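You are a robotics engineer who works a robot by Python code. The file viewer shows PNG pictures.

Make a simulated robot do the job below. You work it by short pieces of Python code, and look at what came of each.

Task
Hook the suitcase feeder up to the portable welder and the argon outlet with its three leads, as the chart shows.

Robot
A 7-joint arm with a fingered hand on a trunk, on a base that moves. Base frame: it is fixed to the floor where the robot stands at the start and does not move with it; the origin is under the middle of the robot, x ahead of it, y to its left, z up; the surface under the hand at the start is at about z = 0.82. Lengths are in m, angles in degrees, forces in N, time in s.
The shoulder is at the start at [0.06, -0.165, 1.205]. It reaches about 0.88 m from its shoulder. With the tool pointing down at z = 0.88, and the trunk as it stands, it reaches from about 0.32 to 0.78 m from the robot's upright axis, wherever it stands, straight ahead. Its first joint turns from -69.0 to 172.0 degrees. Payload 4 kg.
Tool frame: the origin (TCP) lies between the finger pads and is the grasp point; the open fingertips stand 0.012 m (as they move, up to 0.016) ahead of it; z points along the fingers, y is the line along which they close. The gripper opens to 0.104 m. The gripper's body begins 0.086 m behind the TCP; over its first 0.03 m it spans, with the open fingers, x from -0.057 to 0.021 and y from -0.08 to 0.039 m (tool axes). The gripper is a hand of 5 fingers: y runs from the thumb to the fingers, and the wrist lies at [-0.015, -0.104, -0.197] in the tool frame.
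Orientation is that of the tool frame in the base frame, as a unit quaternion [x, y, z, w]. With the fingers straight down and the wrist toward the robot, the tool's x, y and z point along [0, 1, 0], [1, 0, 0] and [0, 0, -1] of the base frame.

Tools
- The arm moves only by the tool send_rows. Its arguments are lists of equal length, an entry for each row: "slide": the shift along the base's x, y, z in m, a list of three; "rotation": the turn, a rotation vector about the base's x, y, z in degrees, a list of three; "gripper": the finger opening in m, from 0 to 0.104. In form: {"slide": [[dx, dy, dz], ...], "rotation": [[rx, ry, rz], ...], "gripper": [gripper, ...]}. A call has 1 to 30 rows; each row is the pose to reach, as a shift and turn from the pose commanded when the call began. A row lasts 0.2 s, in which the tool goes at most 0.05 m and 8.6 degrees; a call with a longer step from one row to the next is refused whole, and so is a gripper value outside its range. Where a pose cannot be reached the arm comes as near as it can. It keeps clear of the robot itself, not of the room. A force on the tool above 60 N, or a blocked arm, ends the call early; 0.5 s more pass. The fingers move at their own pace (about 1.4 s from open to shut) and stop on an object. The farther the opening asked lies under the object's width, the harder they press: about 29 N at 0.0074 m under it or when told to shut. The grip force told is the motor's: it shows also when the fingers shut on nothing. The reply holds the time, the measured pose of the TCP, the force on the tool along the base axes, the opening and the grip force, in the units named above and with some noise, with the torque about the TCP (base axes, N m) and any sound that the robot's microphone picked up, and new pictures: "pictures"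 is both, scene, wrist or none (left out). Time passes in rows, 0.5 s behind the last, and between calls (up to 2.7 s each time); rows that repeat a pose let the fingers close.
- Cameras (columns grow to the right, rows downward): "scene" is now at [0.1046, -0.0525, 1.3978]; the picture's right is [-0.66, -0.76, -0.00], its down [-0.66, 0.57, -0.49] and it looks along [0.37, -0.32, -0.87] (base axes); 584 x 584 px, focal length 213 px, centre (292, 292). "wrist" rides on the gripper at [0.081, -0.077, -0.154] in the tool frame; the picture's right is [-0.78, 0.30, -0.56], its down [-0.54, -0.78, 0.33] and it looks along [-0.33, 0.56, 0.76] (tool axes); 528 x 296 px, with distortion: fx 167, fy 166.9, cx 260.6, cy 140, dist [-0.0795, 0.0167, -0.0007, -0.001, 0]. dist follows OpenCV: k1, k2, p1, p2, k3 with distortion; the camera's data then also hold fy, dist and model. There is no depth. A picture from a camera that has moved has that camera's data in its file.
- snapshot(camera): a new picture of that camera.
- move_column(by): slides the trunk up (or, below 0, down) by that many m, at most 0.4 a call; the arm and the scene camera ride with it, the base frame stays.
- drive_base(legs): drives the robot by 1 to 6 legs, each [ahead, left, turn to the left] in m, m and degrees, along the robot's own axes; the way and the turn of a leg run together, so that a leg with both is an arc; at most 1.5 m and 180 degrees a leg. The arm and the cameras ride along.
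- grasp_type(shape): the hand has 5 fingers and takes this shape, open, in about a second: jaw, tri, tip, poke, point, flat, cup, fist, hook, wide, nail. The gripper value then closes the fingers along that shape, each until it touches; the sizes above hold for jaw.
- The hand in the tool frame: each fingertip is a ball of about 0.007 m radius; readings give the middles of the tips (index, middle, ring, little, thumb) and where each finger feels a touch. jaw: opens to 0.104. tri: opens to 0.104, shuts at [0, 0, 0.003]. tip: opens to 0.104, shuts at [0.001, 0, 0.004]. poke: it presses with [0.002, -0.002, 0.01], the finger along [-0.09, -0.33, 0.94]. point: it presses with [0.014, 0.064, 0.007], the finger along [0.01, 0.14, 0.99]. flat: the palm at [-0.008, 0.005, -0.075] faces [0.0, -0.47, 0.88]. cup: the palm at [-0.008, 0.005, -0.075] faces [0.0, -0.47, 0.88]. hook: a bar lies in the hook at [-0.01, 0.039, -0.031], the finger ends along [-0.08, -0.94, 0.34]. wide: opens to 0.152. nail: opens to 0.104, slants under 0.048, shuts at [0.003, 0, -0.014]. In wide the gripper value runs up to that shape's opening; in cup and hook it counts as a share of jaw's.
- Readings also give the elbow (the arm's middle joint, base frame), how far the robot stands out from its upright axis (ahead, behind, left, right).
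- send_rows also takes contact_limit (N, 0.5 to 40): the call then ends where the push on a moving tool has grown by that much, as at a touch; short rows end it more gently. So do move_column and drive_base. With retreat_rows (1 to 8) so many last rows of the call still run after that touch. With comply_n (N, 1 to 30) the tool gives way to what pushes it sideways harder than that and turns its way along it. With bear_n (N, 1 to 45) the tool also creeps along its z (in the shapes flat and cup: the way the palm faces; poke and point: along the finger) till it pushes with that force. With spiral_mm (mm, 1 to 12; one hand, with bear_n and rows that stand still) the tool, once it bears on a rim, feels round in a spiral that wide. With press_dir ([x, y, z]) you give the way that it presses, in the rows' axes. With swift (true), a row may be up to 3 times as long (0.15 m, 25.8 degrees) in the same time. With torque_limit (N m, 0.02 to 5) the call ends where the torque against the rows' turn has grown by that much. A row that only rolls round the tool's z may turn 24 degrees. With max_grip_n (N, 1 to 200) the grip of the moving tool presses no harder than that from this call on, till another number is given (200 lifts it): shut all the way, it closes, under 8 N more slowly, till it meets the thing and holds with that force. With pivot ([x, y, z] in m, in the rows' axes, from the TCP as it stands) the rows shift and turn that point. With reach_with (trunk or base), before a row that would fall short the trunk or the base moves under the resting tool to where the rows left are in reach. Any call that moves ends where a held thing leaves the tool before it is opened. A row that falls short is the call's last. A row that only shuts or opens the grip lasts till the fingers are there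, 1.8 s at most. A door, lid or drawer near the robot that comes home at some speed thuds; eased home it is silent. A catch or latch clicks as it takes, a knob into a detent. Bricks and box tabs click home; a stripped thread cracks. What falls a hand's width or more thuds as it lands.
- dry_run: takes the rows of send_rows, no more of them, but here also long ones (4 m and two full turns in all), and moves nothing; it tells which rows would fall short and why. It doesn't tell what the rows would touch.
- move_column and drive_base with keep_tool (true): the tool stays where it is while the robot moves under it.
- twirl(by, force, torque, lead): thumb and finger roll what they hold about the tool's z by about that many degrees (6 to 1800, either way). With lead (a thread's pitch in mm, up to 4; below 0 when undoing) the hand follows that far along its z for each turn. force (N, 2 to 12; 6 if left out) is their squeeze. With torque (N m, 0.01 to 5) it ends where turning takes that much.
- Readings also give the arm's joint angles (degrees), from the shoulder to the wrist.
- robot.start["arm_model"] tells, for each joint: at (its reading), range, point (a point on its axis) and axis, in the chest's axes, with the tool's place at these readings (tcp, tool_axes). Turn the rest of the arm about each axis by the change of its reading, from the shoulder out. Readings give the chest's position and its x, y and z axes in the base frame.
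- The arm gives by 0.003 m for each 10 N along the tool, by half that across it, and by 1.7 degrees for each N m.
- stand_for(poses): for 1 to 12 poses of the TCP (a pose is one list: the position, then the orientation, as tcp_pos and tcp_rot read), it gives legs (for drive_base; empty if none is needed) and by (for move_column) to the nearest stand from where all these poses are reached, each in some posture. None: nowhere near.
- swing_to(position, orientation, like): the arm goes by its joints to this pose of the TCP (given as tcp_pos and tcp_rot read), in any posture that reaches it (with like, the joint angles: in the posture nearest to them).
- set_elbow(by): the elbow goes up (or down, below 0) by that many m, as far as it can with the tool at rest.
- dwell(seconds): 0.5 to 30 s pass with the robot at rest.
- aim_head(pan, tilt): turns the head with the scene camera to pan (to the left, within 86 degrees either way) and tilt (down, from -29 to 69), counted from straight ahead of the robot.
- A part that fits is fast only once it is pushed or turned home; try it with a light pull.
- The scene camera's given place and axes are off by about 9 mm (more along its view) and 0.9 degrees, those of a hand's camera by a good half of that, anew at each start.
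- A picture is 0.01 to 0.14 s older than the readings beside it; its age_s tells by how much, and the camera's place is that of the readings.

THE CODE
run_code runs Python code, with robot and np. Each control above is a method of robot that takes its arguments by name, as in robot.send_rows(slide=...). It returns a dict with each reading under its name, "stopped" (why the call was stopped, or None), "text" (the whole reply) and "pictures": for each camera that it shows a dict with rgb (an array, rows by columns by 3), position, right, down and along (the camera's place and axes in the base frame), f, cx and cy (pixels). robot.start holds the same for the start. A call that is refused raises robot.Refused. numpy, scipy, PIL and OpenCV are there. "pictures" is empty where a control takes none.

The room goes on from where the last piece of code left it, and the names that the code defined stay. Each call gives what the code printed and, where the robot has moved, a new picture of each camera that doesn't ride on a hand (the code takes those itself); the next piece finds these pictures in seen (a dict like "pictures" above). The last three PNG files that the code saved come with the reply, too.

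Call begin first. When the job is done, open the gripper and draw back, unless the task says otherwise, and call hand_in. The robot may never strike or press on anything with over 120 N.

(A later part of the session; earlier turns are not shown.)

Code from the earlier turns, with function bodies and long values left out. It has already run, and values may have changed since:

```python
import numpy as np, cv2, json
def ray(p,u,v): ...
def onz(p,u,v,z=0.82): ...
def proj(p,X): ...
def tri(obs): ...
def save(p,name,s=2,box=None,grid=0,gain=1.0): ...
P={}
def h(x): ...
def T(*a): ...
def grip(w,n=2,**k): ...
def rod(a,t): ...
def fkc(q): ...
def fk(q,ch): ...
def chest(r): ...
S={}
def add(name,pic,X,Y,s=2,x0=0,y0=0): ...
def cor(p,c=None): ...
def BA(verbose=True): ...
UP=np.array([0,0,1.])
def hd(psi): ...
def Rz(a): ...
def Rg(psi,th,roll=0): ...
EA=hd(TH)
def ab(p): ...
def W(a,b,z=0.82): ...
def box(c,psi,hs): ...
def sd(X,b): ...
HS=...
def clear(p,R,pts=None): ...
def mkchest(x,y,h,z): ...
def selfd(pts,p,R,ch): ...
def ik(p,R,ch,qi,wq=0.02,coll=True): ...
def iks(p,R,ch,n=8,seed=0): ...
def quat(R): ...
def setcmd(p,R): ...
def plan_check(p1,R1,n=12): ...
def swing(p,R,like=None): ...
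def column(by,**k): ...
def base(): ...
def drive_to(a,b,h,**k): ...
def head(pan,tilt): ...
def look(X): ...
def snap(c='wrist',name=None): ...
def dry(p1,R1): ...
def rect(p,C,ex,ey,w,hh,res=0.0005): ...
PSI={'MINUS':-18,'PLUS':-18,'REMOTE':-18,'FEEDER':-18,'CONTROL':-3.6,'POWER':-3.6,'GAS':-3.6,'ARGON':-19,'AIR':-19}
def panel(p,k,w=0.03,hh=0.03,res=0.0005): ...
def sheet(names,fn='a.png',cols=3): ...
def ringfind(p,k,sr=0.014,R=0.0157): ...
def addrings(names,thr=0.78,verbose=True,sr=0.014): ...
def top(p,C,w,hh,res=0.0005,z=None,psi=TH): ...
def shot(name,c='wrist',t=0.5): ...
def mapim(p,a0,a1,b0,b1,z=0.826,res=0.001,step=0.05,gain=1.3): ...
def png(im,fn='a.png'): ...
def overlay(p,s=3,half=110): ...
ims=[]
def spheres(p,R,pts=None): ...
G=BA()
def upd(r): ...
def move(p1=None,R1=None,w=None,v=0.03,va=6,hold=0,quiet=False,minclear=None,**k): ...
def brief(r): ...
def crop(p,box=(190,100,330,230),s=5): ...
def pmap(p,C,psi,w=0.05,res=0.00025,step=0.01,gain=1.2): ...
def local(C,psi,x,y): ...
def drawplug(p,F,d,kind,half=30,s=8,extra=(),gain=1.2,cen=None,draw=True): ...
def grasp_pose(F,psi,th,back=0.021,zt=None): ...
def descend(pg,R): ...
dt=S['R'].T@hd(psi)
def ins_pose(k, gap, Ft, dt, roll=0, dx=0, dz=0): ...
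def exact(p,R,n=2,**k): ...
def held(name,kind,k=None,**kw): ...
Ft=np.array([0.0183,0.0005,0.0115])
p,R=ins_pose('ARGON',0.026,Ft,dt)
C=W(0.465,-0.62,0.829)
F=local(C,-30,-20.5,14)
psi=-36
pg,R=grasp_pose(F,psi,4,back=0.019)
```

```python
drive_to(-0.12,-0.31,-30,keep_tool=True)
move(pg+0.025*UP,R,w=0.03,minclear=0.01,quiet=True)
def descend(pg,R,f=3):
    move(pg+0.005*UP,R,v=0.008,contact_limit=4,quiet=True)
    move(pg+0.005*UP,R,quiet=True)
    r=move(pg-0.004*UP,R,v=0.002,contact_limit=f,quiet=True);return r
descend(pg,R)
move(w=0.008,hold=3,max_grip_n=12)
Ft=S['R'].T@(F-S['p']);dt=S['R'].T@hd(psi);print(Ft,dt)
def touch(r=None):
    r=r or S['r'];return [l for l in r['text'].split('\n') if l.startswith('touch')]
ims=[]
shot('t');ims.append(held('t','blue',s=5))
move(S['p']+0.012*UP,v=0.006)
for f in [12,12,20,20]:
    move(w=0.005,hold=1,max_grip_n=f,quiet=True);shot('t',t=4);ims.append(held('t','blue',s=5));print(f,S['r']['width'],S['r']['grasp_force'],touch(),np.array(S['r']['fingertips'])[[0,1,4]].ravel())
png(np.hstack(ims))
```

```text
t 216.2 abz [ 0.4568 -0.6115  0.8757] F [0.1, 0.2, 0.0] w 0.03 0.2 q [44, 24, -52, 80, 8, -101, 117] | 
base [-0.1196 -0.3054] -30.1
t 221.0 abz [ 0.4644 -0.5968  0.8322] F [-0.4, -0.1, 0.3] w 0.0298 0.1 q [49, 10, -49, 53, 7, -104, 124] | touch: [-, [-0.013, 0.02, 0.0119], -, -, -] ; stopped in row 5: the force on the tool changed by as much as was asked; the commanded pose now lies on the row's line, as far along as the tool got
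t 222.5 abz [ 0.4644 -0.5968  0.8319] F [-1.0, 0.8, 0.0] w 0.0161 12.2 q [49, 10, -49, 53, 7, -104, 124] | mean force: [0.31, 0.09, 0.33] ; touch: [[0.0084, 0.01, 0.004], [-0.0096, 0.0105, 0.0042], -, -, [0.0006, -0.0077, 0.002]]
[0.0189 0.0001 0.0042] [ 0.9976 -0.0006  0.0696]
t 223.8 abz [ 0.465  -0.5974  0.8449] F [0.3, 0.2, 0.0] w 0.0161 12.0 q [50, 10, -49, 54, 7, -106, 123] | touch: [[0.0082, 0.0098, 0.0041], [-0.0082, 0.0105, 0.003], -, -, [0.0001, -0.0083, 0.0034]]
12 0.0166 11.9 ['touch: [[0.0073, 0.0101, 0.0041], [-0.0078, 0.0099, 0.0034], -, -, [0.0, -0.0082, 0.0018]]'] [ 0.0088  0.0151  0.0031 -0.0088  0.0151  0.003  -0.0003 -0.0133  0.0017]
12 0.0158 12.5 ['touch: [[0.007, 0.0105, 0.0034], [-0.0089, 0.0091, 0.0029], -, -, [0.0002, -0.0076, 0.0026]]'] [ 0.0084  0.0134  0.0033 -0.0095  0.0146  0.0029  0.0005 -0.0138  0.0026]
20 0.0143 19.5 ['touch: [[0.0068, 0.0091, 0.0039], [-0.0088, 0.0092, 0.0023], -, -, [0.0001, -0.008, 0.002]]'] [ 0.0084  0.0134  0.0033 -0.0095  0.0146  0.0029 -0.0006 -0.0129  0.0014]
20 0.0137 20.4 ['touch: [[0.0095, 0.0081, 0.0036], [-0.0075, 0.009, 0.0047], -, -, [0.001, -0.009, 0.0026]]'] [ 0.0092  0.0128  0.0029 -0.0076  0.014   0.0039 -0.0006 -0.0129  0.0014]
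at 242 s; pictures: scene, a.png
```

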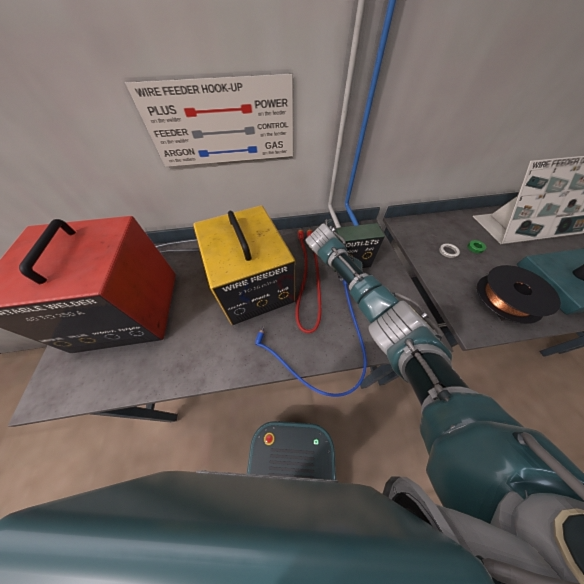

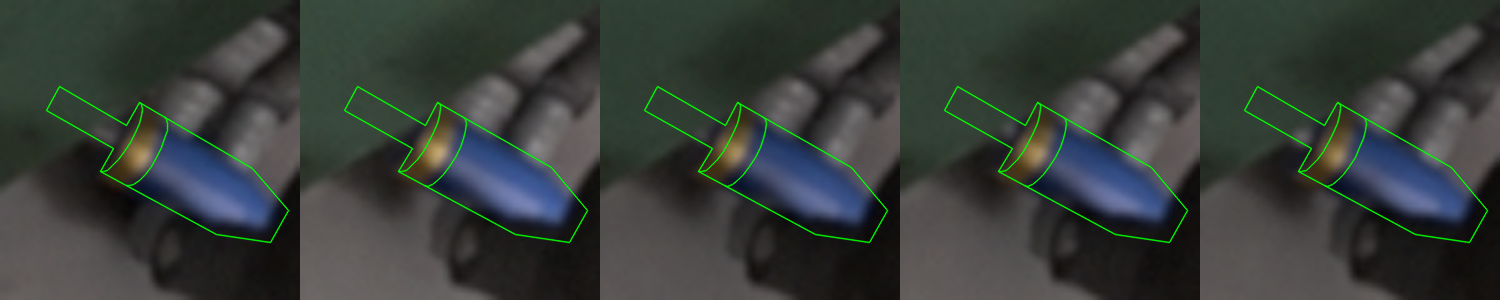

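```python
Ft=np.array([0.0189,0.0007,0.0042]);dt=np.array([0.9976,0,0.0696])
p,R=ins_pose('ARGON',0.085,Ft,dt);move(p,R,v=0.012,va=4,minclear=0.01)
shot('t');print(touch())
png(np.hstack([held('t','blue',s=12),held('t','blue',s=12,draw=False)]));sheet(['t'],'b.png',1)
print(clear(*ins_pose('ARGON',0.0,Ft,dt)),plan_check(*ins_pose('ARGON',0.0,Ft,dt)))
```

```text
t 244.7 abz [ 0.4153 -0.6102  0.8966] F [-0.3, 0.0, -0.8] w 0.0137 19.8 q [43, 25, -49, 86, 10, -112, 111] | touch: [[0.0094, 0.0085, 0.0043], [-0.0075, 0.0086, 0.0045], -, -, [0.0007, -0.0092, 0.0033]]
['touch: [[0.0084, 0.0091, 0.0039], [-0.008, 0.0093, 0.0039], -, -, [-0.0008, -0.0087, 0.0027]]']
(0.002, 'outlet', 6) ((0.002, 'outlet', 6, np.float64(1.0)), np.float64(0.0001), array([ 76.,  20., -98.,  60.,  51., -89., 127.]))
at 245 s; pictures: scene, a.png, b.png
```

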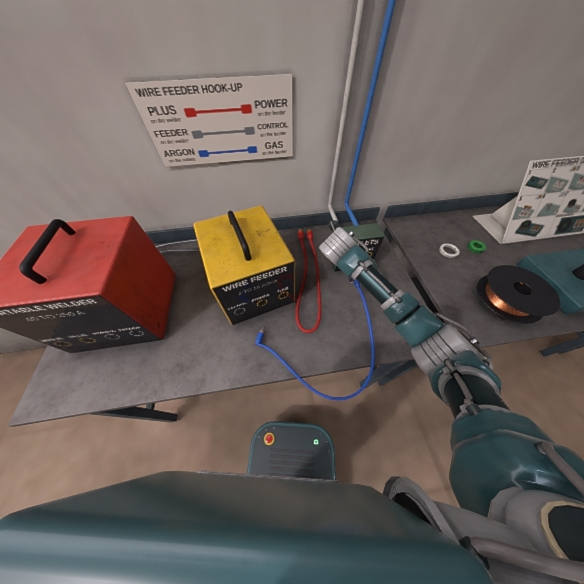

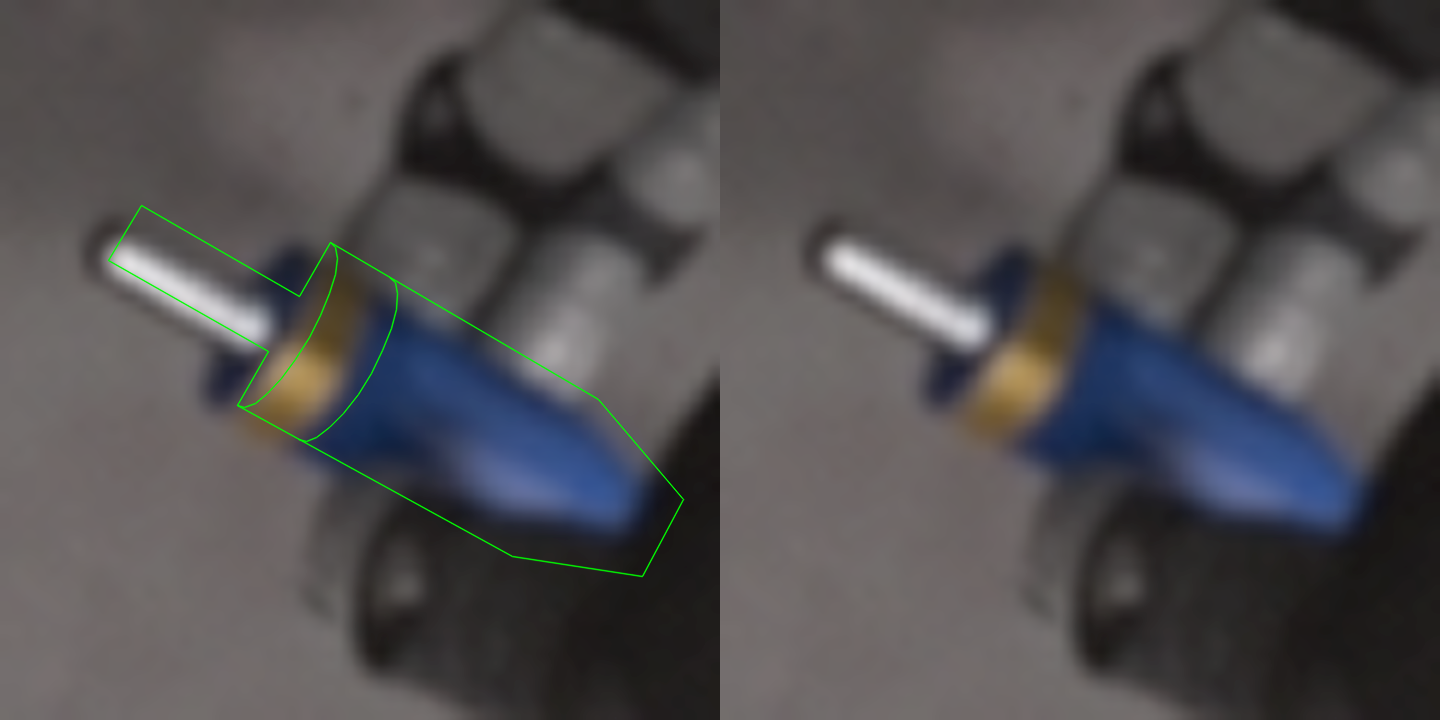

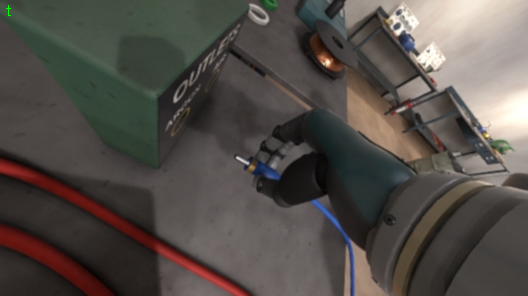

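```python
Ft=np.array([0.0189,-0.0005,0.0045])
def rel(k):
    F=S['p']+S['R']@Ft;d=S['R']@dt;n=hd(PSI[k]);rt=hd(PSI[k]-90);v=F-G[k];f=np.array(S['r']['wrist_force'])
    return 'gap %.1f right %.1f up %.1f yaw %.1f pitch %.1f | Fn %.1f Fr %.1f Fu %.1f'%(-v@n*1e3,v@rt*1e3,v[2]*1e3,np.degrees(-d@rt),np.degrees(d[2]),f@n,f@rt,f[2])
p,R=ins_pose('ARGON',0.03,Ft,dt);move(p,R,v=0.012,quiet=True);exact(p,R,n=3);print(rel('ARGON'))
p,R=ins_pose('ARGON',0.003,Ft,dt);r=move(p,R,v=0.002,contact_limit=4);print(rel('ARGON'))
```

```text
OFF by [ 0.0042 -0.0016  0.001 ]
gap 30.7 right 0.3 up -1.9 yaw 0.2 pitch -0.1 | Fn 0.3 Fr 0.1 Fu 0.0
t 251.0 abz [ 0.4887 -0.6134  0.8971] F [-2.7, 0.7, -0.1] w 0.0134 20.1 q [52, 16, -50, 65, 9, -104, 108] | touch: [[0.0088, 0.0091, 0.0045], [-0.0089, 0.0093, 0.0039], -, -, [0.0003, -0.0089, 0.0028]] ; stopped in row 11: the force on the tool changed by as much as was asked; the commanded pose now lies on the row's line, as far along as the tool got
gap 14.0 right 2.1 up -0.5 yaw -0.3 pitch 0.2 | Fn -2.8 Fr 0.2 Fu -0.1
at 251 s; pictures: scene
```

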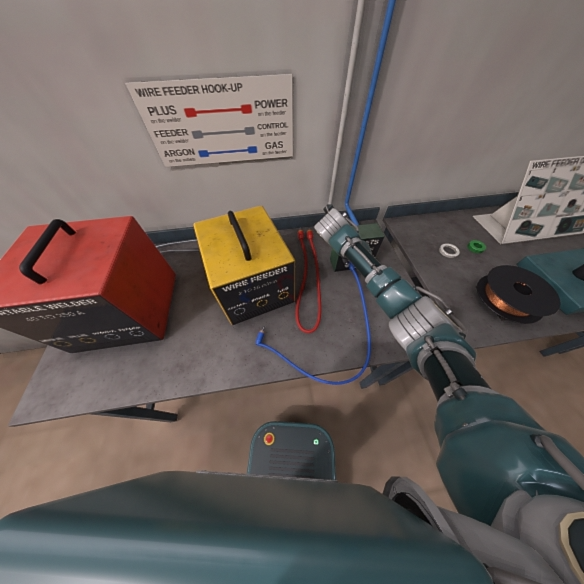

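```python
shot('t');ims=[held('t','blue',s=6)];print(rel('ARGON'))
n=hd(PSI['ARGON'])
for i in range(4):
    r=move(S['p']+0.002*n,v=0.001,hold=2,quiet=True);print(rel('ARGON'),touch());brief(r)
    shot('t');ims.append(held('t','blue',s=6))
    if np.array(r['wrist_force'])@n<-12: break
png(np.hstack(ims))
```

```text
gap 14.1 right 1.6 up -0.5 yaw -0.3 pitch 0.2 | Fn -1.1 Fr 1.0 Fu -1.0
gap 13.4 right 1.3 up 0.2 yaw -0.3 pitch 0.1 | Fn -5.9 Fr -0.8 Fu -0.3 ['touch: [[0.0071, 0.0086, 0.0038], [-0.0087, 0.0086, 0.0047], -, -, [-0.0009, -0.0092, 0.0029]]']
t 252.5 abz [ 0.4894 -0.6125  0.8979] F [-5.3, 2.6, -0.3] w 0.0135 20.6 q [52, 16, -50, 64, 9, -103, 108] | mean force: [-4.57, 1.03, -0.03] ; touch: [[0.0071, 0.0086, 0.0038], [-0.0087, 0.0086, 0.0047], -, -, [-0.0009, -0.0092, 0.0029]]
gap 11.0 right -0.2 up 0.4 yaw -0.3 pitch 0.2 | Fn -3.9 Fr -0.6 Fu 0.6 ['touch: [[0.0069, 0.0093, 0.004], [-0.009, 0.0088, 0.0041], -, -, [-0.0006, -0.0086, 0.0026]]']
t 253.9 abz [ 0.4917 -0.6111  0.898 ] F [-3.5, 1.8, 0.6] w 0.0138 20.0 q [52, 16, -50, 63, 9, -103, 108] | mean force: [-4.2, 0.69, 0.1] ; touch: [[0.0069, 0.0093, 0.004], [-0.009, 0.0088, 0.0041], -, -, [-0.0006, -0.0086, 0.0026]]
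gap 11.0 right 0.9 up -0.0 yaw -0.3 pitch 0.2 | Fn -4.7 Fr -0.2 Fu 0.4 ['touch: [[0.0066, 0.0089, 0.0044], [-0.0087, 0.0095, 0.0036], -, -, [0.0003, -0.0093, 0.0031]]']
t 255.3 abz [ 0.4918 -0.6121  0.8976] F [-4.4, 1.7, 0.4] w 0.0138 20.4 q [52, 16, -50, 63, 9, -103, 107] | mean force: [-4.17, 1.32, 0.06] ; touch: [[0.0066, 0.0089, 0.0044], [-0.0087, 0.0095, 0.0036], -, -, [0.0003, -0.0093, 0.0031]]
gap 7.7 right 0.3 up 1.3 yaw -0.3 pitch 0.1 | Fn -6.9 Fr -0.7 Fu 1.7 ['touch: [[0.0071, 0.0081, 0.0042], [-0.0087, 0.0084, 0.0039], -, -, [-0.0013, -0.0087, 0.0031]]']
t 256.7 abz [ 0.4951 -0.6115  0.899 ] F [-6.3, 2.9, 1.7] w 0.0138 19.9 q [53, 15, -50, 62, 9, -102, 107] | mean force: [-6.44, 1.85, 1.19] ; touch: [[0.0071, 0.0081, 0.0042], [-0.0087, 0.0084, 0.0039], -, -, [-0.0013, -0.0087, 0.0031]]
at 257 s; pictures: scene, a.png
```

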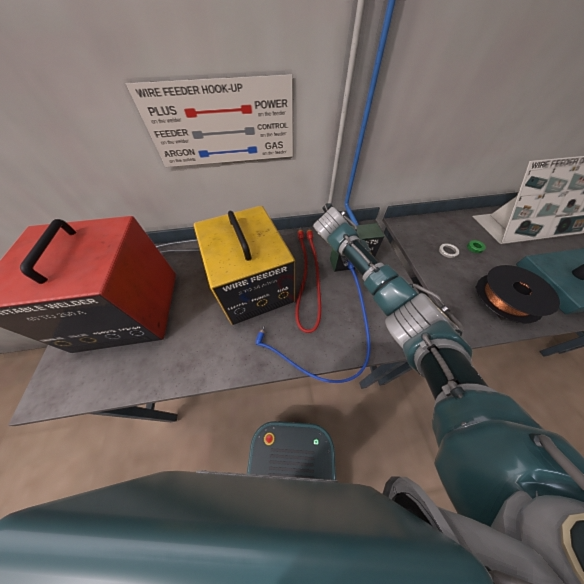

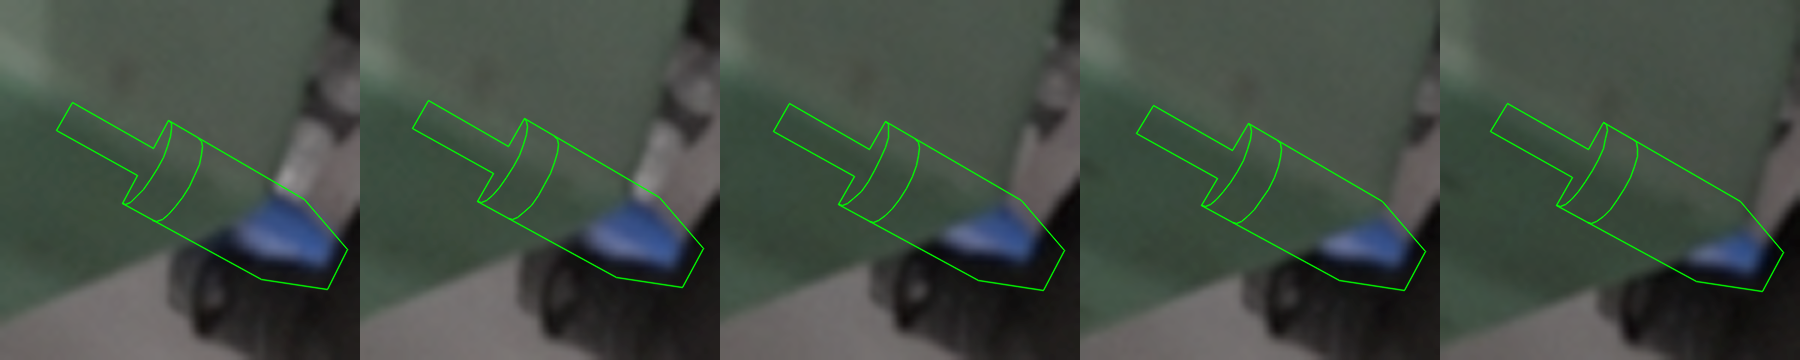

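```python
ims=[]
for i in range(6):
    r=move(S['p']+0.002*n-0.0003*UP,v=0.001,hold=2,quiet=True);print(rel('ARGON'));brief(r)
    shot('t');ims.append(held('t','blue',s=5))
    if np.array(r['wrist_force'])@n<-13: break
png(np.hstack(ims))
```

```text
gap 7.7 right 1.0 up -0.2 yaw -0.4 pitch -0.0 | Fn -10.9 Fr -0.5 Fu 2.5
t 258.3 abz [ 0.4951 -0.6122  0.8975] F [-10.2, 4.0, 2.5] w 0.0137 19.2 q [53, 15, -50, 61, 9, -102, 107] | mean force: [-10.09, 4.02, 2.63] ; touch: [[0.007, 0.009, 0.0034], [-0.0088, 0.0091, 0.003], -, -, [-0.0016, -0.0094, 0.0022]]
gap 8.5 right 2.0 up -0.5 yaw -0.5 pitch -0.1 | Fn -14.7 Fr -0.3 Fu 3.8
t 259.9 abz [ 0.4943 -0.6132  0.8972] F [-13.8, 5.0, 3.8] w 0.0138 20.3 q [53, 15, -50, 60, 9, -102, 107] | mean force: [-13.79, 4.92, 3.37] ; touch: [[0.0075, 0.0084, 0.0028], [-0.0096, 0.0085, 0.0032], -, -, [-0.0013, -0.0095, 0.0031]]
at 260 s; pictures: scene, a.png
```

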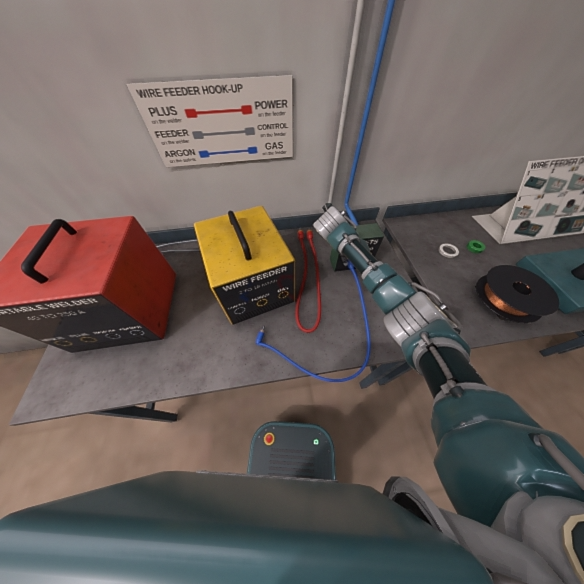

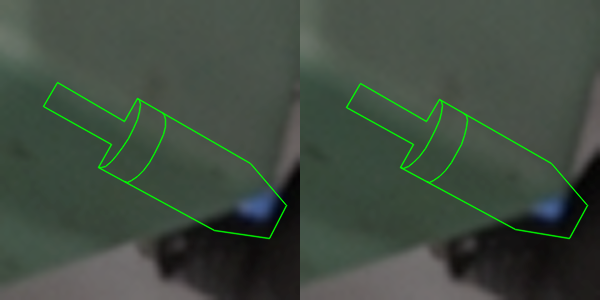

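```python
r=upd(robot.dwell(seconds=1.5));print(r['text'])
Tq=np.mean([upd(robot.dwell(seconds=0.5))['wrist_torque'] for i in range(4)],0);f=np.array(S['r']['mean force'])
print('tool F',S['R'].T@f,'T',S['R'].T@Tq,'lever',S['R'].T@np.cross(f,Tq)/(f@f))
shot('t');sheet(['t'],cols=1)
```

```text
time_s: 261.9
tcp_pos: [0.2678, -0.7407, 0.8973]
tcp_rot: [0.986, -0.165, 0.033, 0.007]
wrist_force: [-14.0, 4.8, 3.3]
mean force: [-13.62, 4.84, 3.35]
wrist_torque: [0.03, 0.03, -0.03]
width: 0.0138
grasp_force: 20.3
shape: tri
fingertips: [[0.0079, 0.0131, 0.0036], [-0.0095, 0.0136, 0.0036], [-0.0248, -0.0043, -0.0669], [-0.0378, -0.0051, -0.071], [-0.0006, -0.0138, 0.0019]]
touch: [[0.0069, 0.009, 0.0034], [-0.0087, 0.0088, 0.002], -, -, [-0.0006, -0.0089, 0.0028]]
joint angles: [53.3, 14.6, -50.5, 60.3, 8.9, -101.8, 106.9]
elbow: [-0.0446, -0.6267, 1.089]
trunk travel left (down, up): [-0.772, 0.138]
robot x, y, heading: [-0.2129, -0.2496, -30.1]
stands out: [0.689, 0.24, 0.24, 0.319]
chest position: [-0.2158, -0.2539, 1.2772]
chest axes: [[0.8649, -0.5019, 0.0], [0.5019, 0.8649, 0.0022], [-0.0011, -0.0019, 1.0]]
head pan, tilt: [2.3, 55.9]
tool F [-14.1821  -0.0485  -4.4053] T [ 0.007  -0.0197 -0.0472] lever [-0.0004 -0.0032  0.0013]
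at 264 s; pictures: scene, a.png
```

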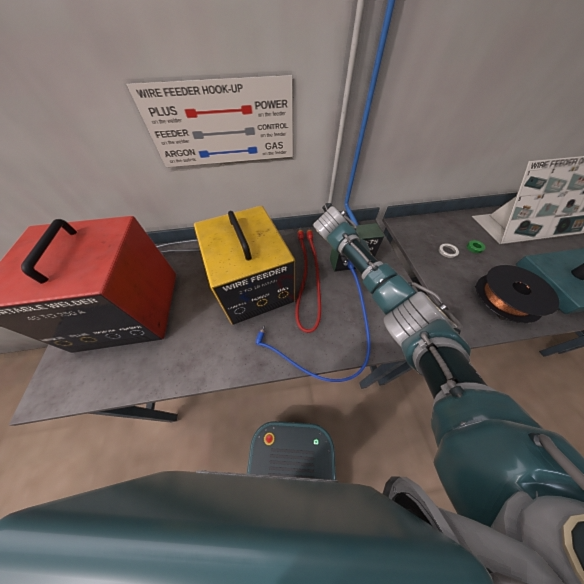

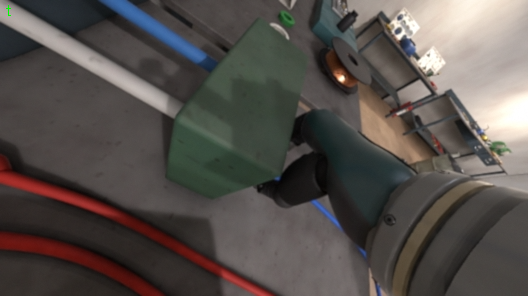

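```python
move(S['p']+0.0007*UP,w=0.003,hold=2,max_grip_n=25);print(rel('ARGON'))
for i in range(5):
    r=move(S['p']+0.0015*n,v=0.001,hold=2,quiet=True);print(rel('ARGON'));brief(r)
    if np.array(r['wrist_force'])@n<-23 or 'click' in r['text']: break
```

```text
t 265.2 abz [ 0.4945 -0.6127  0.8974] F [-13.9, 5.3, 3.1] w 0.0131 25.2 q [53, 15, -50, 60, 9, -102, 107] | mean force: [-12.99, 5.22, 3.65] ; touch: [[0.0082, 0.0093, 0.0034], [-0.0082, 0.0085, 0.0037], -, -, [-0.0003, -0.0095, 0.0025]]
gap 8.3 right 1.5 up -0.3 yaw -0.3 pitch -0.1 | Fn -14.9 Fr -0.6 Fu 3.1
gap 4.5 right 0.3 up 0.1 yaw -0.4 pitch -0.1 | Fn -14.4 Fr 0.4 Fu 1.9
t 266.1 abz [ 0.4982 -0.6115  0.8978] F [-13.8, 4.2, 1.9] w 0.0131 25.4 q [54, 14, -50, 60, 9, -102, 107] | mean force: [-13.53, 5.28, 2.8] ; touch: [[0.008, 0.009, 0.0033], [-0.0087, 0.009, 0.0032], -, -, [0.0006, -0.0092, 0.0028]]
gap 5.2 right 0.1 up 0.3 yaw -0.4 pitch -0.3 | Fn -16.8 Fr 0.0 Fu 2.6
t 267.0 abz [ 0.4975 -0.6113  0.8981] F [-15.9, 5.3, 2.6] w 0.0131 25.1 q [54, 14, -50, 60, 9, -102, 107] | mean force: [-15.62, 5.93, 1.98] ; touch: [[0.0087, 0.0083, 0.0032], [-0.009, 0.009, 0.0031], -, -, [-0.0002, -0.0094, 0.0031]]
gap 0.7 right 0.4 up 1.3 yaw -0.4 pitch -0.0 | Fn -12.4 Fr 0.5 Fu 1.4
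t 267.9 abz [ 0.5021 -0.6116  0.899 ] F [-11.9, 3.5, 1.4] w 0.0131 25.0 q [54, 14, -50, 59, 9, -101, 107] | mean force: [-11.9, 4.08, 2.04] ; touch: [[0.0072, 0.0087, 0.0031], [-0.0097, 0.0087, 0.0027], -, -, [-0.0018, -0.0085, 0.0021]] ; heard: snap
gap 0.8 right 1.6 up 0.0 yaw -0.5 pitch -0.0 | Fn -14.0 Fr 1.2 Fu 3.4
t 268.8 abz [ 0.5019 -0.6127  0.8977] F [-13.7, 3.3, 3.4] w 0.0131 24.3 q [54, 14, -50, 58, 9, -101, 107] | mean force: [-13.33, 3.96, 2.64] ; touch: [[0.0067, 0.0092, 0.0027], [-0.01, 0.0083, 0.0028], -, -, [-0.0021, -0.0092, 0.003]]
gap 0.8 right 1.7 up -0.1 yaw -0.5 pitch -0.0 | Fn -15.4 Fr 0.4 Fu 2.2
t 269.7 abz [ 0.5019 -0.6128  0.8976] F [-14.7, 4.5, 2.2] w 0.0131 25.1 q [54, 13, -50, 58, 9, -101, 107] | mean force: [-14.35, 4.33, 3.45] ; touch: [[0.0071, 0.0085, 0.0028], [-0.0088, 0.0085, 0.003], -, -, [-0.0022, -0.0081, 0.0019]]
at 270 s; pictures: scene
```

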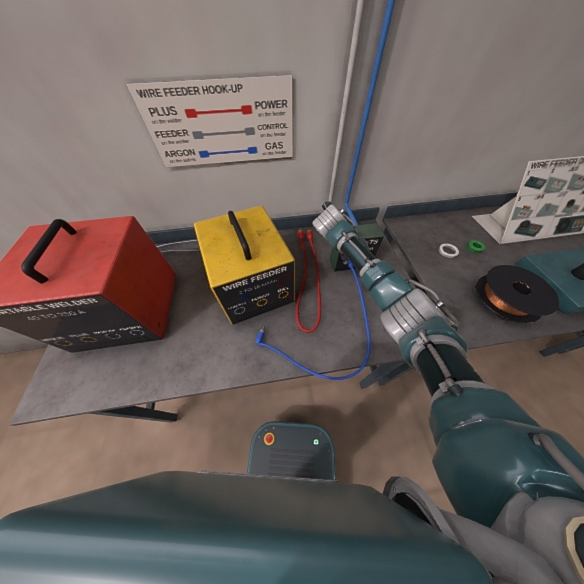

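```python
def mf(): 
    r=upd(robot.dwell(seconds=0.6));return np.array(r['mean force'])
def pulltest(k,f=4.0,maxit=14):
    n=hd(PSI[k]);rt=hd(PSI[k]-90)
    for i in range(maxit):
        F=mf();print('  ',rel(k),np.round([F@n,F@rt,F[2]],1))
        if F@n>f: break
        step=0.002 if F@n<-6 else 0.001
        lat=np.clip(0.00025*(F-n*(F@n)),-0.001,0.001)
        r=move(S['p']-step*n+lat,hold=1,quiet=True)
        if 'heard' in r['text']: brief(r)
pulltest('ARGON')
```

```text
gap 0.9 right 1.6 up -0.1 yaw -0.5 pitch -0.0 | Fn -15.9 Fr 0.5 Fu 3.6 [-15.9   0.3   3.1]
   gap 1.6 right 0.7 up 1.4 yaw -0.7 pitch 0.0 | Fn -11.5 Fr 1.1 Fu 1.1 [-12.4   1.6   1.1]
   gap 1.9 right 0.6 up 1.6 yaw -0.3 pitch -0.0 | Fn -9.8 Fr 0.4 Fu 0.8 [-9.9  0.3  1.1]
   gap 1.5 right -0.4 up 1.8 yaw -0.1 pitch 0.2 | Fn -6.6 Fr -0.4 Fu 0.0 [-6.9 -0.2  0.3]
   gap 3.0 right 1.6 up 1.5 yaw 0.1 pitch 0.3 | Fn -1.9 Fr -2.2 Fu -1.0 [-2.5 -0.7 -0.3]
   gap 3.0 right 1.5 up 1.6 yaw -0.2 pitch 0.3 | Fn -0.2 Fr -0.6 Fu -0.2 [-1.  -0.5 -0.3]
   gap 2.1 right -0.7 up 2.0 yaw -0.1 pitch 0.5 | Fn 3.0 Fr 0.4 Fu -0.6 [ 3.2  0.4 -0.9]
   gap 2.2 right -0.7 up 2.1 yaw -0.1 pitch 0.5 | Fn 5.4 Fr -0.0 Fu -1.7 [ 5.3 -0.1 -1.4]
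at 279 s; pictures: scene
```

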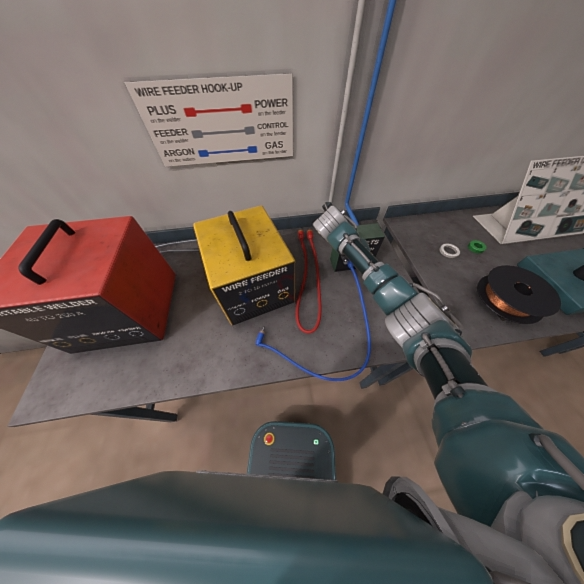

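```python
move(S['p']+0.003*n,hold=1,quiet=True);print(rel('ARGON'))
move(w=0.032,hold=3)
move(S['p']-0.012*n+0.04*UP,v=0.01,contact_limit=6)
move(W(0.41,-0.63,0.95),Rg(-5,35),minclear=0.01)
shot('t');png(drawplug(P['t'],G['ARGON']-0.0035*n,n,'blue',s=10));sheet(['t'],'b.png',1)
```

```text
gap 1.7 right -0.4 up 2.0 yaw -0.1 pitch 0.3 | Fn 1.3 Fr -1.7 Fu -1.3
t 281.3 abz [ 0.5003 -0.6122  0.8992] F [0.0, 0.2, 0.0] w 0.033 0.0 q [53, 15, -50, 61, 9, -102, 107] | mean force: [0.18, 0.61, -0.17]
t 283.6 abz [ 0.4885 -0.613   0.9389] F [-0.4, -0.4, 0.0] w 0.033 0.1 q [54, 17, -48, 69, 9, -109, 105] | 
t 285.3 abz [ 0.4085 -0.6297  0.9511] F [0.2, -0.1, 0.2] w 0.033 0.1 q [28, 44, -43, 112, 4, -85, 121] |
at 286 s; pictures: scene, a.png, b.png
```

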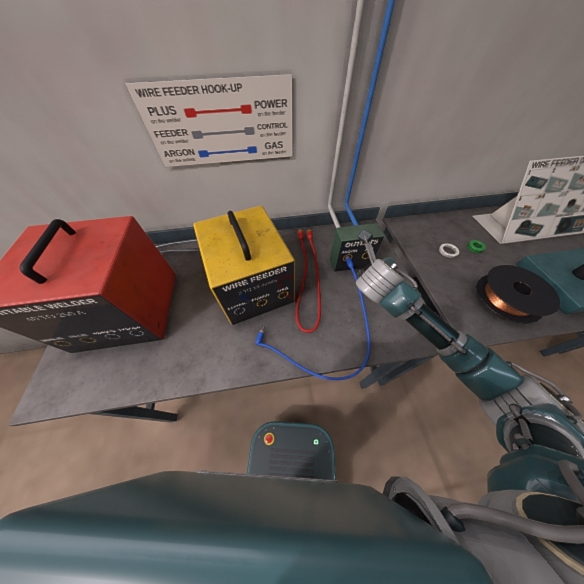

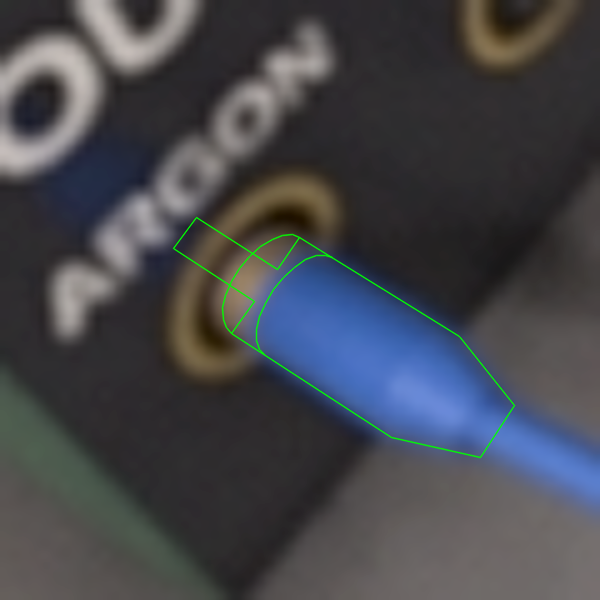

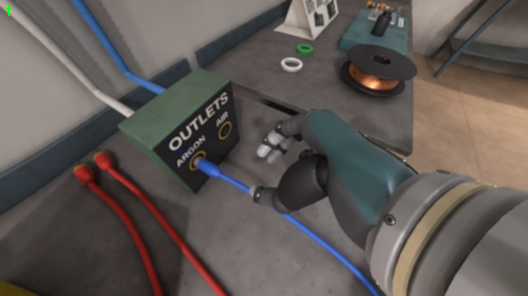

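```python
move(W(0.3,-0.5,0.97),Rg(-15,35),minclear=0.02,quiet=True)
drive_to(-0.26,0.03,-35,keep_tool=False) if False else None
move(W(0.36,-0.55,1.0),Rg(-15,35),minclear=0.02,quiet=True)
drive_to(-0.27,-0.27,-35)
drive_to(-0.27,0.03,-35)
r=upd(robot.grasp_type(shape='tip'));move(w=0.03,hold=1,quiet=True)
move(W(0.27,-0.28,0.89),Rg(-35,38),minclear=0.015)
shot('c0');P['sc0']=look(W(0.3,-0.35))
C=W(0.3,-0.27,0.829)
png(pmap(P['c0'],C,-35));sheet(['c0'],'b.png',1)
```

```text
OFF by [-0.0018  0.0042  0.0006]
t 291.0 abz [ 0.1857 -0.5501  0.999 ] F [-0.4, 0.6, 0.2] w 0.033 0.1 q [16, 14, -28, 125, -26, -108, 102] | 
base [-0.2681 -0.2755] -34.9
t 293.5 abz [ 0.1832 -0.2473  1.0003] F [0.6, -0.4, -0.3] w 0.033 0.0 q [16, 14, -28, 125, -26, -108, 102] | 
base [-0.2715  0.0312] -34.7
t 298.3 abz [ 0.2692 -0.2776  0.8907] F [-0.8, -0.7, 0.1] w 0.0285 0.0 q [21, 6, -28, 91, -35, -93, 124] |
at 300 s; pictures: scene, a.png, b.png
```

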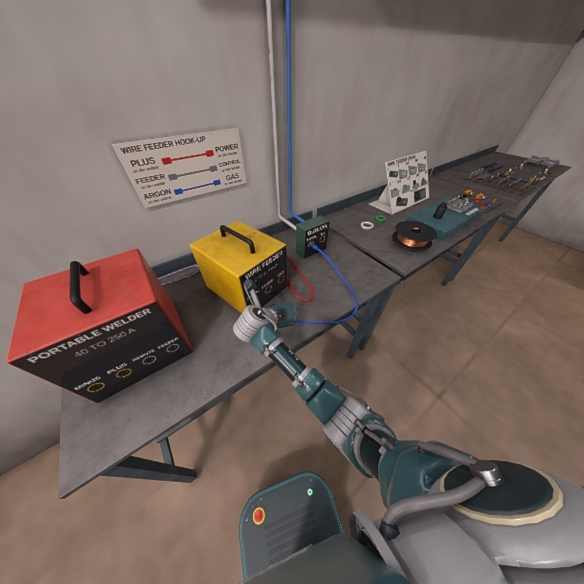

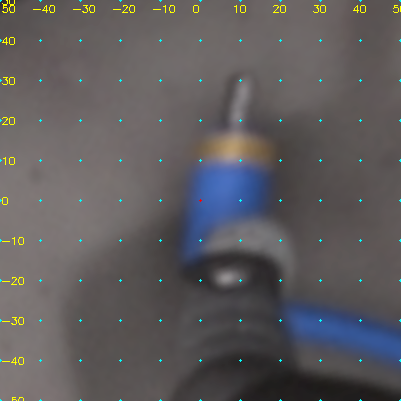

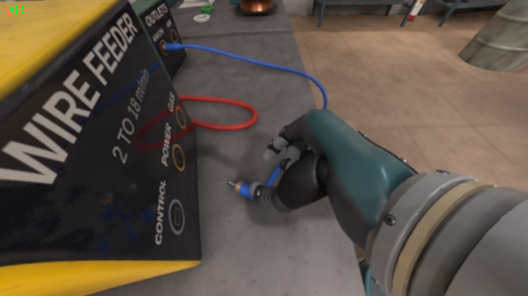

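```python
F=local(C,-35,8.7,15);psi=-43
pg,R=grasp_pose(F,psi,33,back=0.016,zt=0.8325);print(clear(pg,R))
move(pg+0.025*UP,R,w=0.03,minclear=0.008,quiet=True)
shot('t');ims=[drawplug(P['t'],F,hd(psi),'blue',s=5)]
descend(pg,R)
move(w=0.005,hold=3,max_grip_n=15)
Ft=S['R'].T@(F-S['p']);dt=S['R'].T@hd(psi);print(Ft,dt)
shot('t');ims.append(held('t','blue',s=5))
move(S['p']+0.012*UP,v=0.006)
for f in [15,22,22]:
    move(w=0.003,hold=1,max_grip_n=f,quiet=True);shot('t',t=4);ims.append(held('t','blue',s=5));print(f,S['r']['width'],S['r']['grasp_force'],touch(),np.array(S['r']['fingertips'])[[0,4]].ravel())
png(np.hstack(ims))
```

```text
(0.008, 'feeder', 0)
t 304.7 abz [ 0.296  -0.275   0.8327] F [-0.4, 0.3, 0.7] w 0.0291 0.0 q [28, -1, -27, 69, -36, -91, 132] | touch: [-, -, -, -, [-0.0053, -0.025, 0.0119]] ; stopped in row 5: the force on the tool changed by as much as was asked; the commanded pose now lies on the row's line, as far along as the tool got
t 306.4 abz [ 0.2958 -0.2751  0.8327] F [-0.6, 0.8, 0.0] w 0.0143 6.6 q [28, -1, -27, 69, -36, -91, 132] | mean force: [0.07, 0.08, 0.64] ; touch: [[-0.0004, 0.009, 0.0037], -, -, -, [0.0002, -0.01, 0.0041]]
[0.013  0.0002 0.0128] [ 0.8394 -0.0006  0.5436]
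t 307.8 abz [ 0.2962 -0.2767  0.8428] F [0.2, 0.1, -1.3] w 0.0142 7.1 q [28, -1, -27, 71, -36, -92, 131] | touch: [[-0.0001, 0.0093, 0.0039], -, -, -, [0.0001, -0.0075, 0.0033]]
15 0.0142 6.8 ['touch: [[-0.0006, 0.0096, 0.0039], -, -, -, [0.0001, -0.008, 0.0019]]'] [ 0.0006  0.0141  0.0044 -0.0002 -0.0147  0.003 ]
22 0.0118 10.2 ['touch: [[0.0002, 0.0097, 0.0044], -, -, -, [-0.0003, -0.0087, 0.0043]]'] [ 0.0006  0.0141  0.0044  0.0003 -0.0136  0.0029]
22 0.0118 10.1 ['touch: [[-0.0008, 0.0092, 0.0042], -, -, -, [0.0001, -0.008, 0.0049]]'] [ 0.0006  0.0141  0.0044  0.0003 -0.0136  0.0029]
at 321 s; pictures: scene, a.png
```

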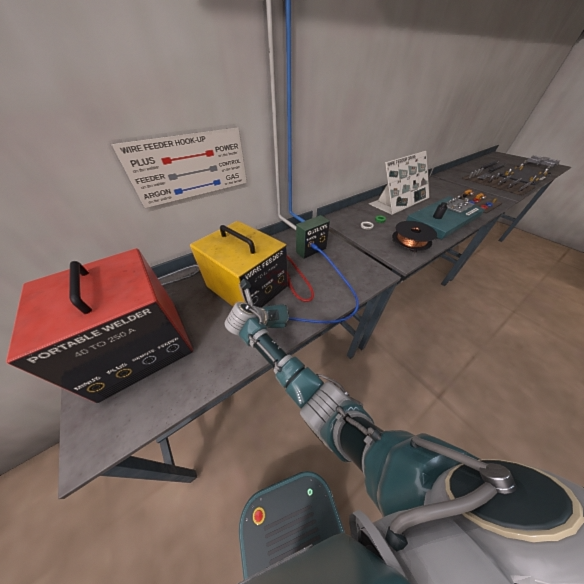

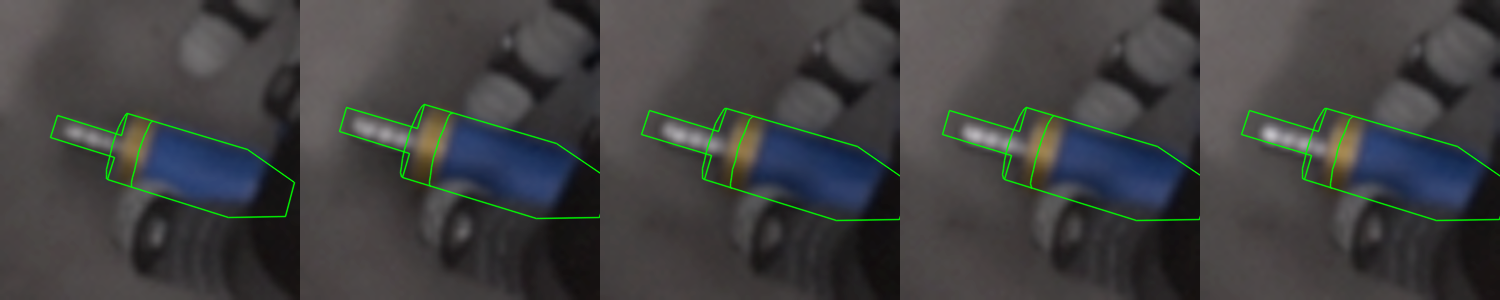

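```python
move(w=0.0,hold=2,max_grip_n=200);shot('t');ims=[held('t','blue',s=6)]
move(W(0.27,-0.30,0.85),Rg(-10,33),v=0.01,va=4,minclear=0.005);shot('t');ims.append(held('t','blue',s=6))
move(W(0.265,-0.30,0.85),Rg(22,33),v=0.01,va=4,minclear=0.005);shot('t');ims.append(held('t','blue',s=6))
move(W(0.265,-0.30,0.829),Rg(22,33),v=0.002,contact_limit=2.5)
Fp=S['p']+S['R']@Ft
move(w=0.03,hold=3,max_grip_n=20)
move(S['p']+0.045*UP,v=0.015)
shot('c1');png(np.hstack(ims));C=Fp-0.015*hd(22);C[2]=0.829
png(pmap(P['c1'],C,22),'b.png')
```

```text
t 322.2 abz [ 0.2964 -0.2766  0.8428] F [-0.1, -1.2, -0.6] w 0.0127 12.5 q [28, -1, -27, 71, -36, -92, 131] | mean force: [-0.19, -0.06, -0.1] ; touch: [[0.0006, 0.0088, 0.0044], -, -, -, [0.0002, -0.0094, 0.0035]]
t 325.0 abz [ 0.2693 -0.299   0.8521] F [-0.6, 1.0, -0.3] w 0.0137 13.4 q [18, 20, -29, 93, -15, -74, 107] | touch: [[0.0006, 0.0092, 0.0041], -, -, -, [0.0004, -0.009, 0.0034]]
t 327.5 abz [ 0.2654 -0.2994  0.8485] F [0.0, -0.5, -0.6] w 0.0137 13.0 q [19, 36, -33, 94, 14, -49, 83] | touch: [[0.0007, 0.0087, 0.0038], -, -, -, [0.0, -0.009, 0.0031]]
t 330.7 abz [ 0.2667 -0.3003  0.8335] F [1.3, 0.5, 1.1] w 0.0136 15.8 q [18, 34, -34, 91, 12, -47, 83] | touch: [[0.0001, 0.0083, 0.0046], -, -, -, [-0.0008, -0.0086, 0.0035]] ; stopped in row 10: the force on the tool changed by as much as was asked; the commanded pose now lies on the row's line, as far along as the tool got
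t 332.7 abz [ 0.2667 -0.3003  0.8333] F [0.2, -0.5, 1.2] w 0.0308 0.0 q [18, 34, -34, 91, 12, -47, 83] | mean force: [0.16, -0.12, 0.51]
t 333.7 abz [ 0.2652 -0.3003  0.8783] F [0.3, -0.1, -0.1] w 0.0302 0.0 q [20, 37, -32, 98, 16, -53, 82] |
at 334 s; pictures: scene, a.png, b.png
```

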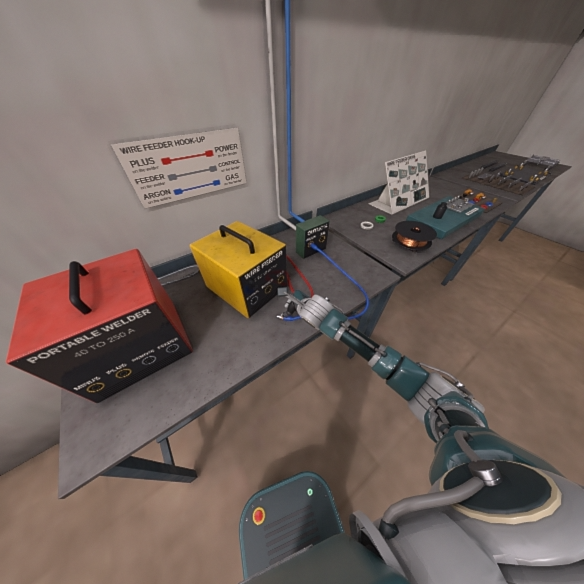

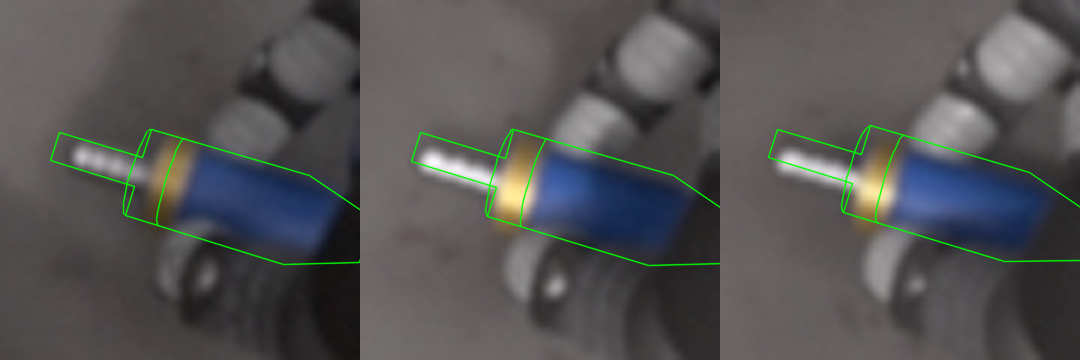

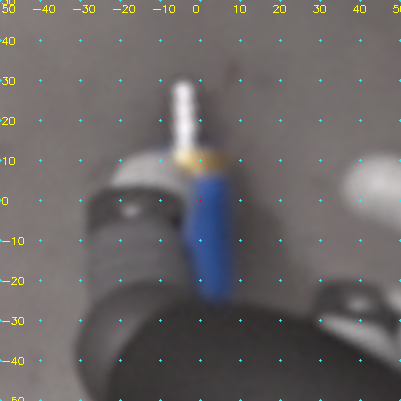

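```python
F=local(C,22,-3,12);psi=24
move(S['p']+0.02*UP,quiet=True)
r=upd(robot.grasp_type(shape='tri'));move(w=0.03,hold=1,quiet=True)
pg,R=grasp_pose(F,psi,5,back=0.019);print(clear(pg,R))
move(pg+0.025*UP,R,w=0.03,minclear=0.008,quiet=True)
shot('c2');png(np.hstack([drawplug(P[n],F,hd(psi),'blue') for n in ['c1','c2']]))
Ft0=R.T@(F-pg+0.002*UP);dt0=R.T@hd(psi)
for roll in [0,15,25]:
    p,Rr=ins_pose('GAS',0.001,Ft0,dt0,roll=roll);print(roll,clear(p,Rr),ab(p+Rr@HS[0,:3]),[ (np.round(q),round(m)) for q,m,_ in iks(p,Rr,chest(S['r']),n=1)])
```

```text
(0.031, 'table', 11)
0 (-0.02, 'fhandle', 0) [ 0.4208 -0.2631  1.0715] [(array([ 55.,  12., -39.,  49.,   2., -81.,  81.]), 34)]
15 (0.0, 'fhandle', 0) [ 0.4336 -0.3098  1.0883] [(array([ 62.,  14., -42.,  37.,  23., -78.,  75.]), 35)]
25 (0.002, 'feeder', 4) [ 0.4427 -0.3426  1.0922] [(array([ 70.,  10., -45.,  17.,  37., -73.,  65.]), 15)]
at 340 s; pictures: scene, a.png
```

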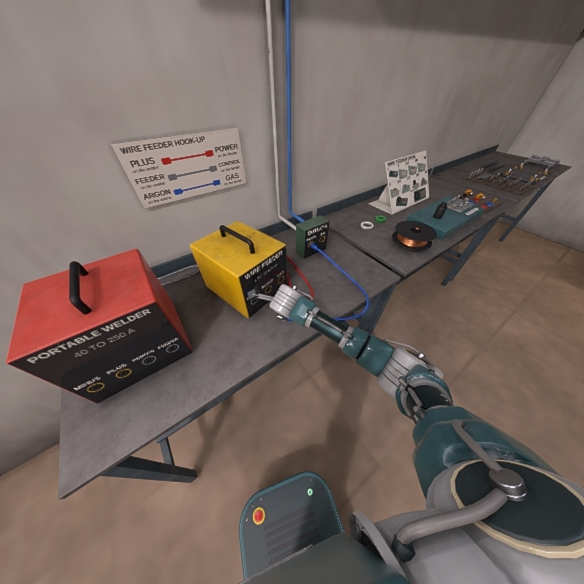

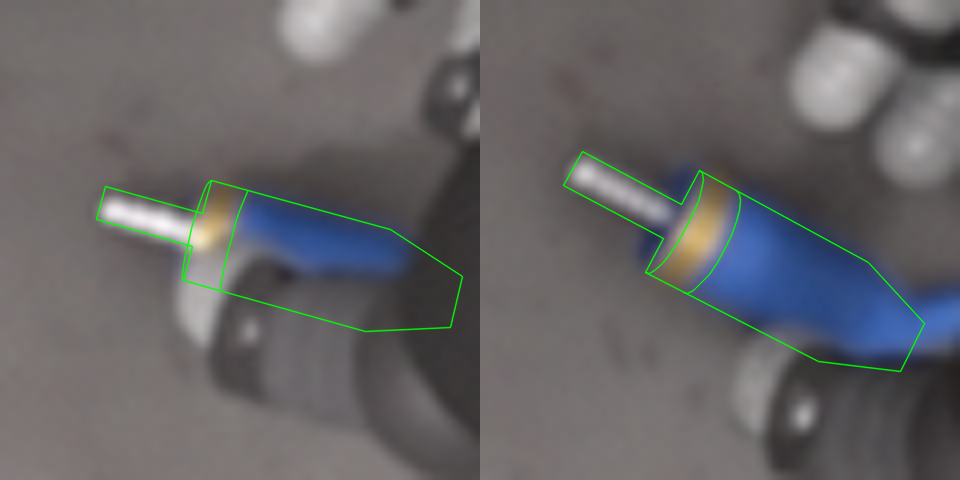

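```python
drive_to(-0.17,-0.03,-35,keep_tool=True)
move(pg+0.02*UP,R,quiet=True)
descend(pg,R)
move(w=0.004,hold=3,max_grip_n=20)
Ft=S['R'].T@(F-S['p']);dt=S['R'].T@hd(psi);print(Ft,dt)
shot('t');ims=[held('t','blue',s=8)]
move(S['p']+0.03*UP,v=0.008,quiet=True)
p,R=ins_pose('GAS',0.095,Ft,dt,roll=26);move(p,R,v=0.012,va=4,minclear=0.01)
shot('t');ims.append(held('t','blue',s=8));ims.append(held('t','blue',s=8,draw=False));png(np.hstack(ims));sheet(['t'],'b.png',1)
```

```text
t 342.6 abz [ 0.263  -0.3002  0.8587] F [0.0, 0.4, 0.1] w 0.028 0.0 q [21, 36, -46, 113, 4, -89, 81] | 
base [-0.1738 -0.0297] -35.2
t 346.5 abz [ 0.2613 -0.2998  0.8324] F [-0.5, -0.1, 1.0] w 0.0288 0.0 q [19, 35, -47, 110, 2, -85, 82] | touch: [-, [-0.0132, 0.0199, 0.0124], -, -, -] ; stopped in row 5: the force on the tool changed by as much as was asked; the commanded pose now lies on the row's line, as far along as the tool got
t 348.3 abz [ 0.2609 -0.2996  0.8319] F [0.3, 0.2, 0.3] w 0.0119 19.7 q [19, 35, -47, 110, 2, -85, 82] | mean force: [0.02, -0.28, 0.91] ; touch: [[0.0079, 0.009, 0.0047], [-0.0098, 0.0095, 0.0042], -, -, [-0.0002, -0.0079, 0.0037]]
[0.0183 0.0023 0.0046] [0.996  0.0026 0.0897]
t 352.5 abz [ 0.2828 -0.3917  0.9003] F [0.4, -0.7, -1.1] w 0.0119 20.3 q [30, 34, -25, 96, 32, -103, 84] | touch: [[0.0081, 0.0088, 0.0045], [-0.0082, 0.0091, 0.0038], -, -, [-0.0008, -0.0079, 0.0035]]
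at 353 s; pictures: scene, a.png, b.png
```

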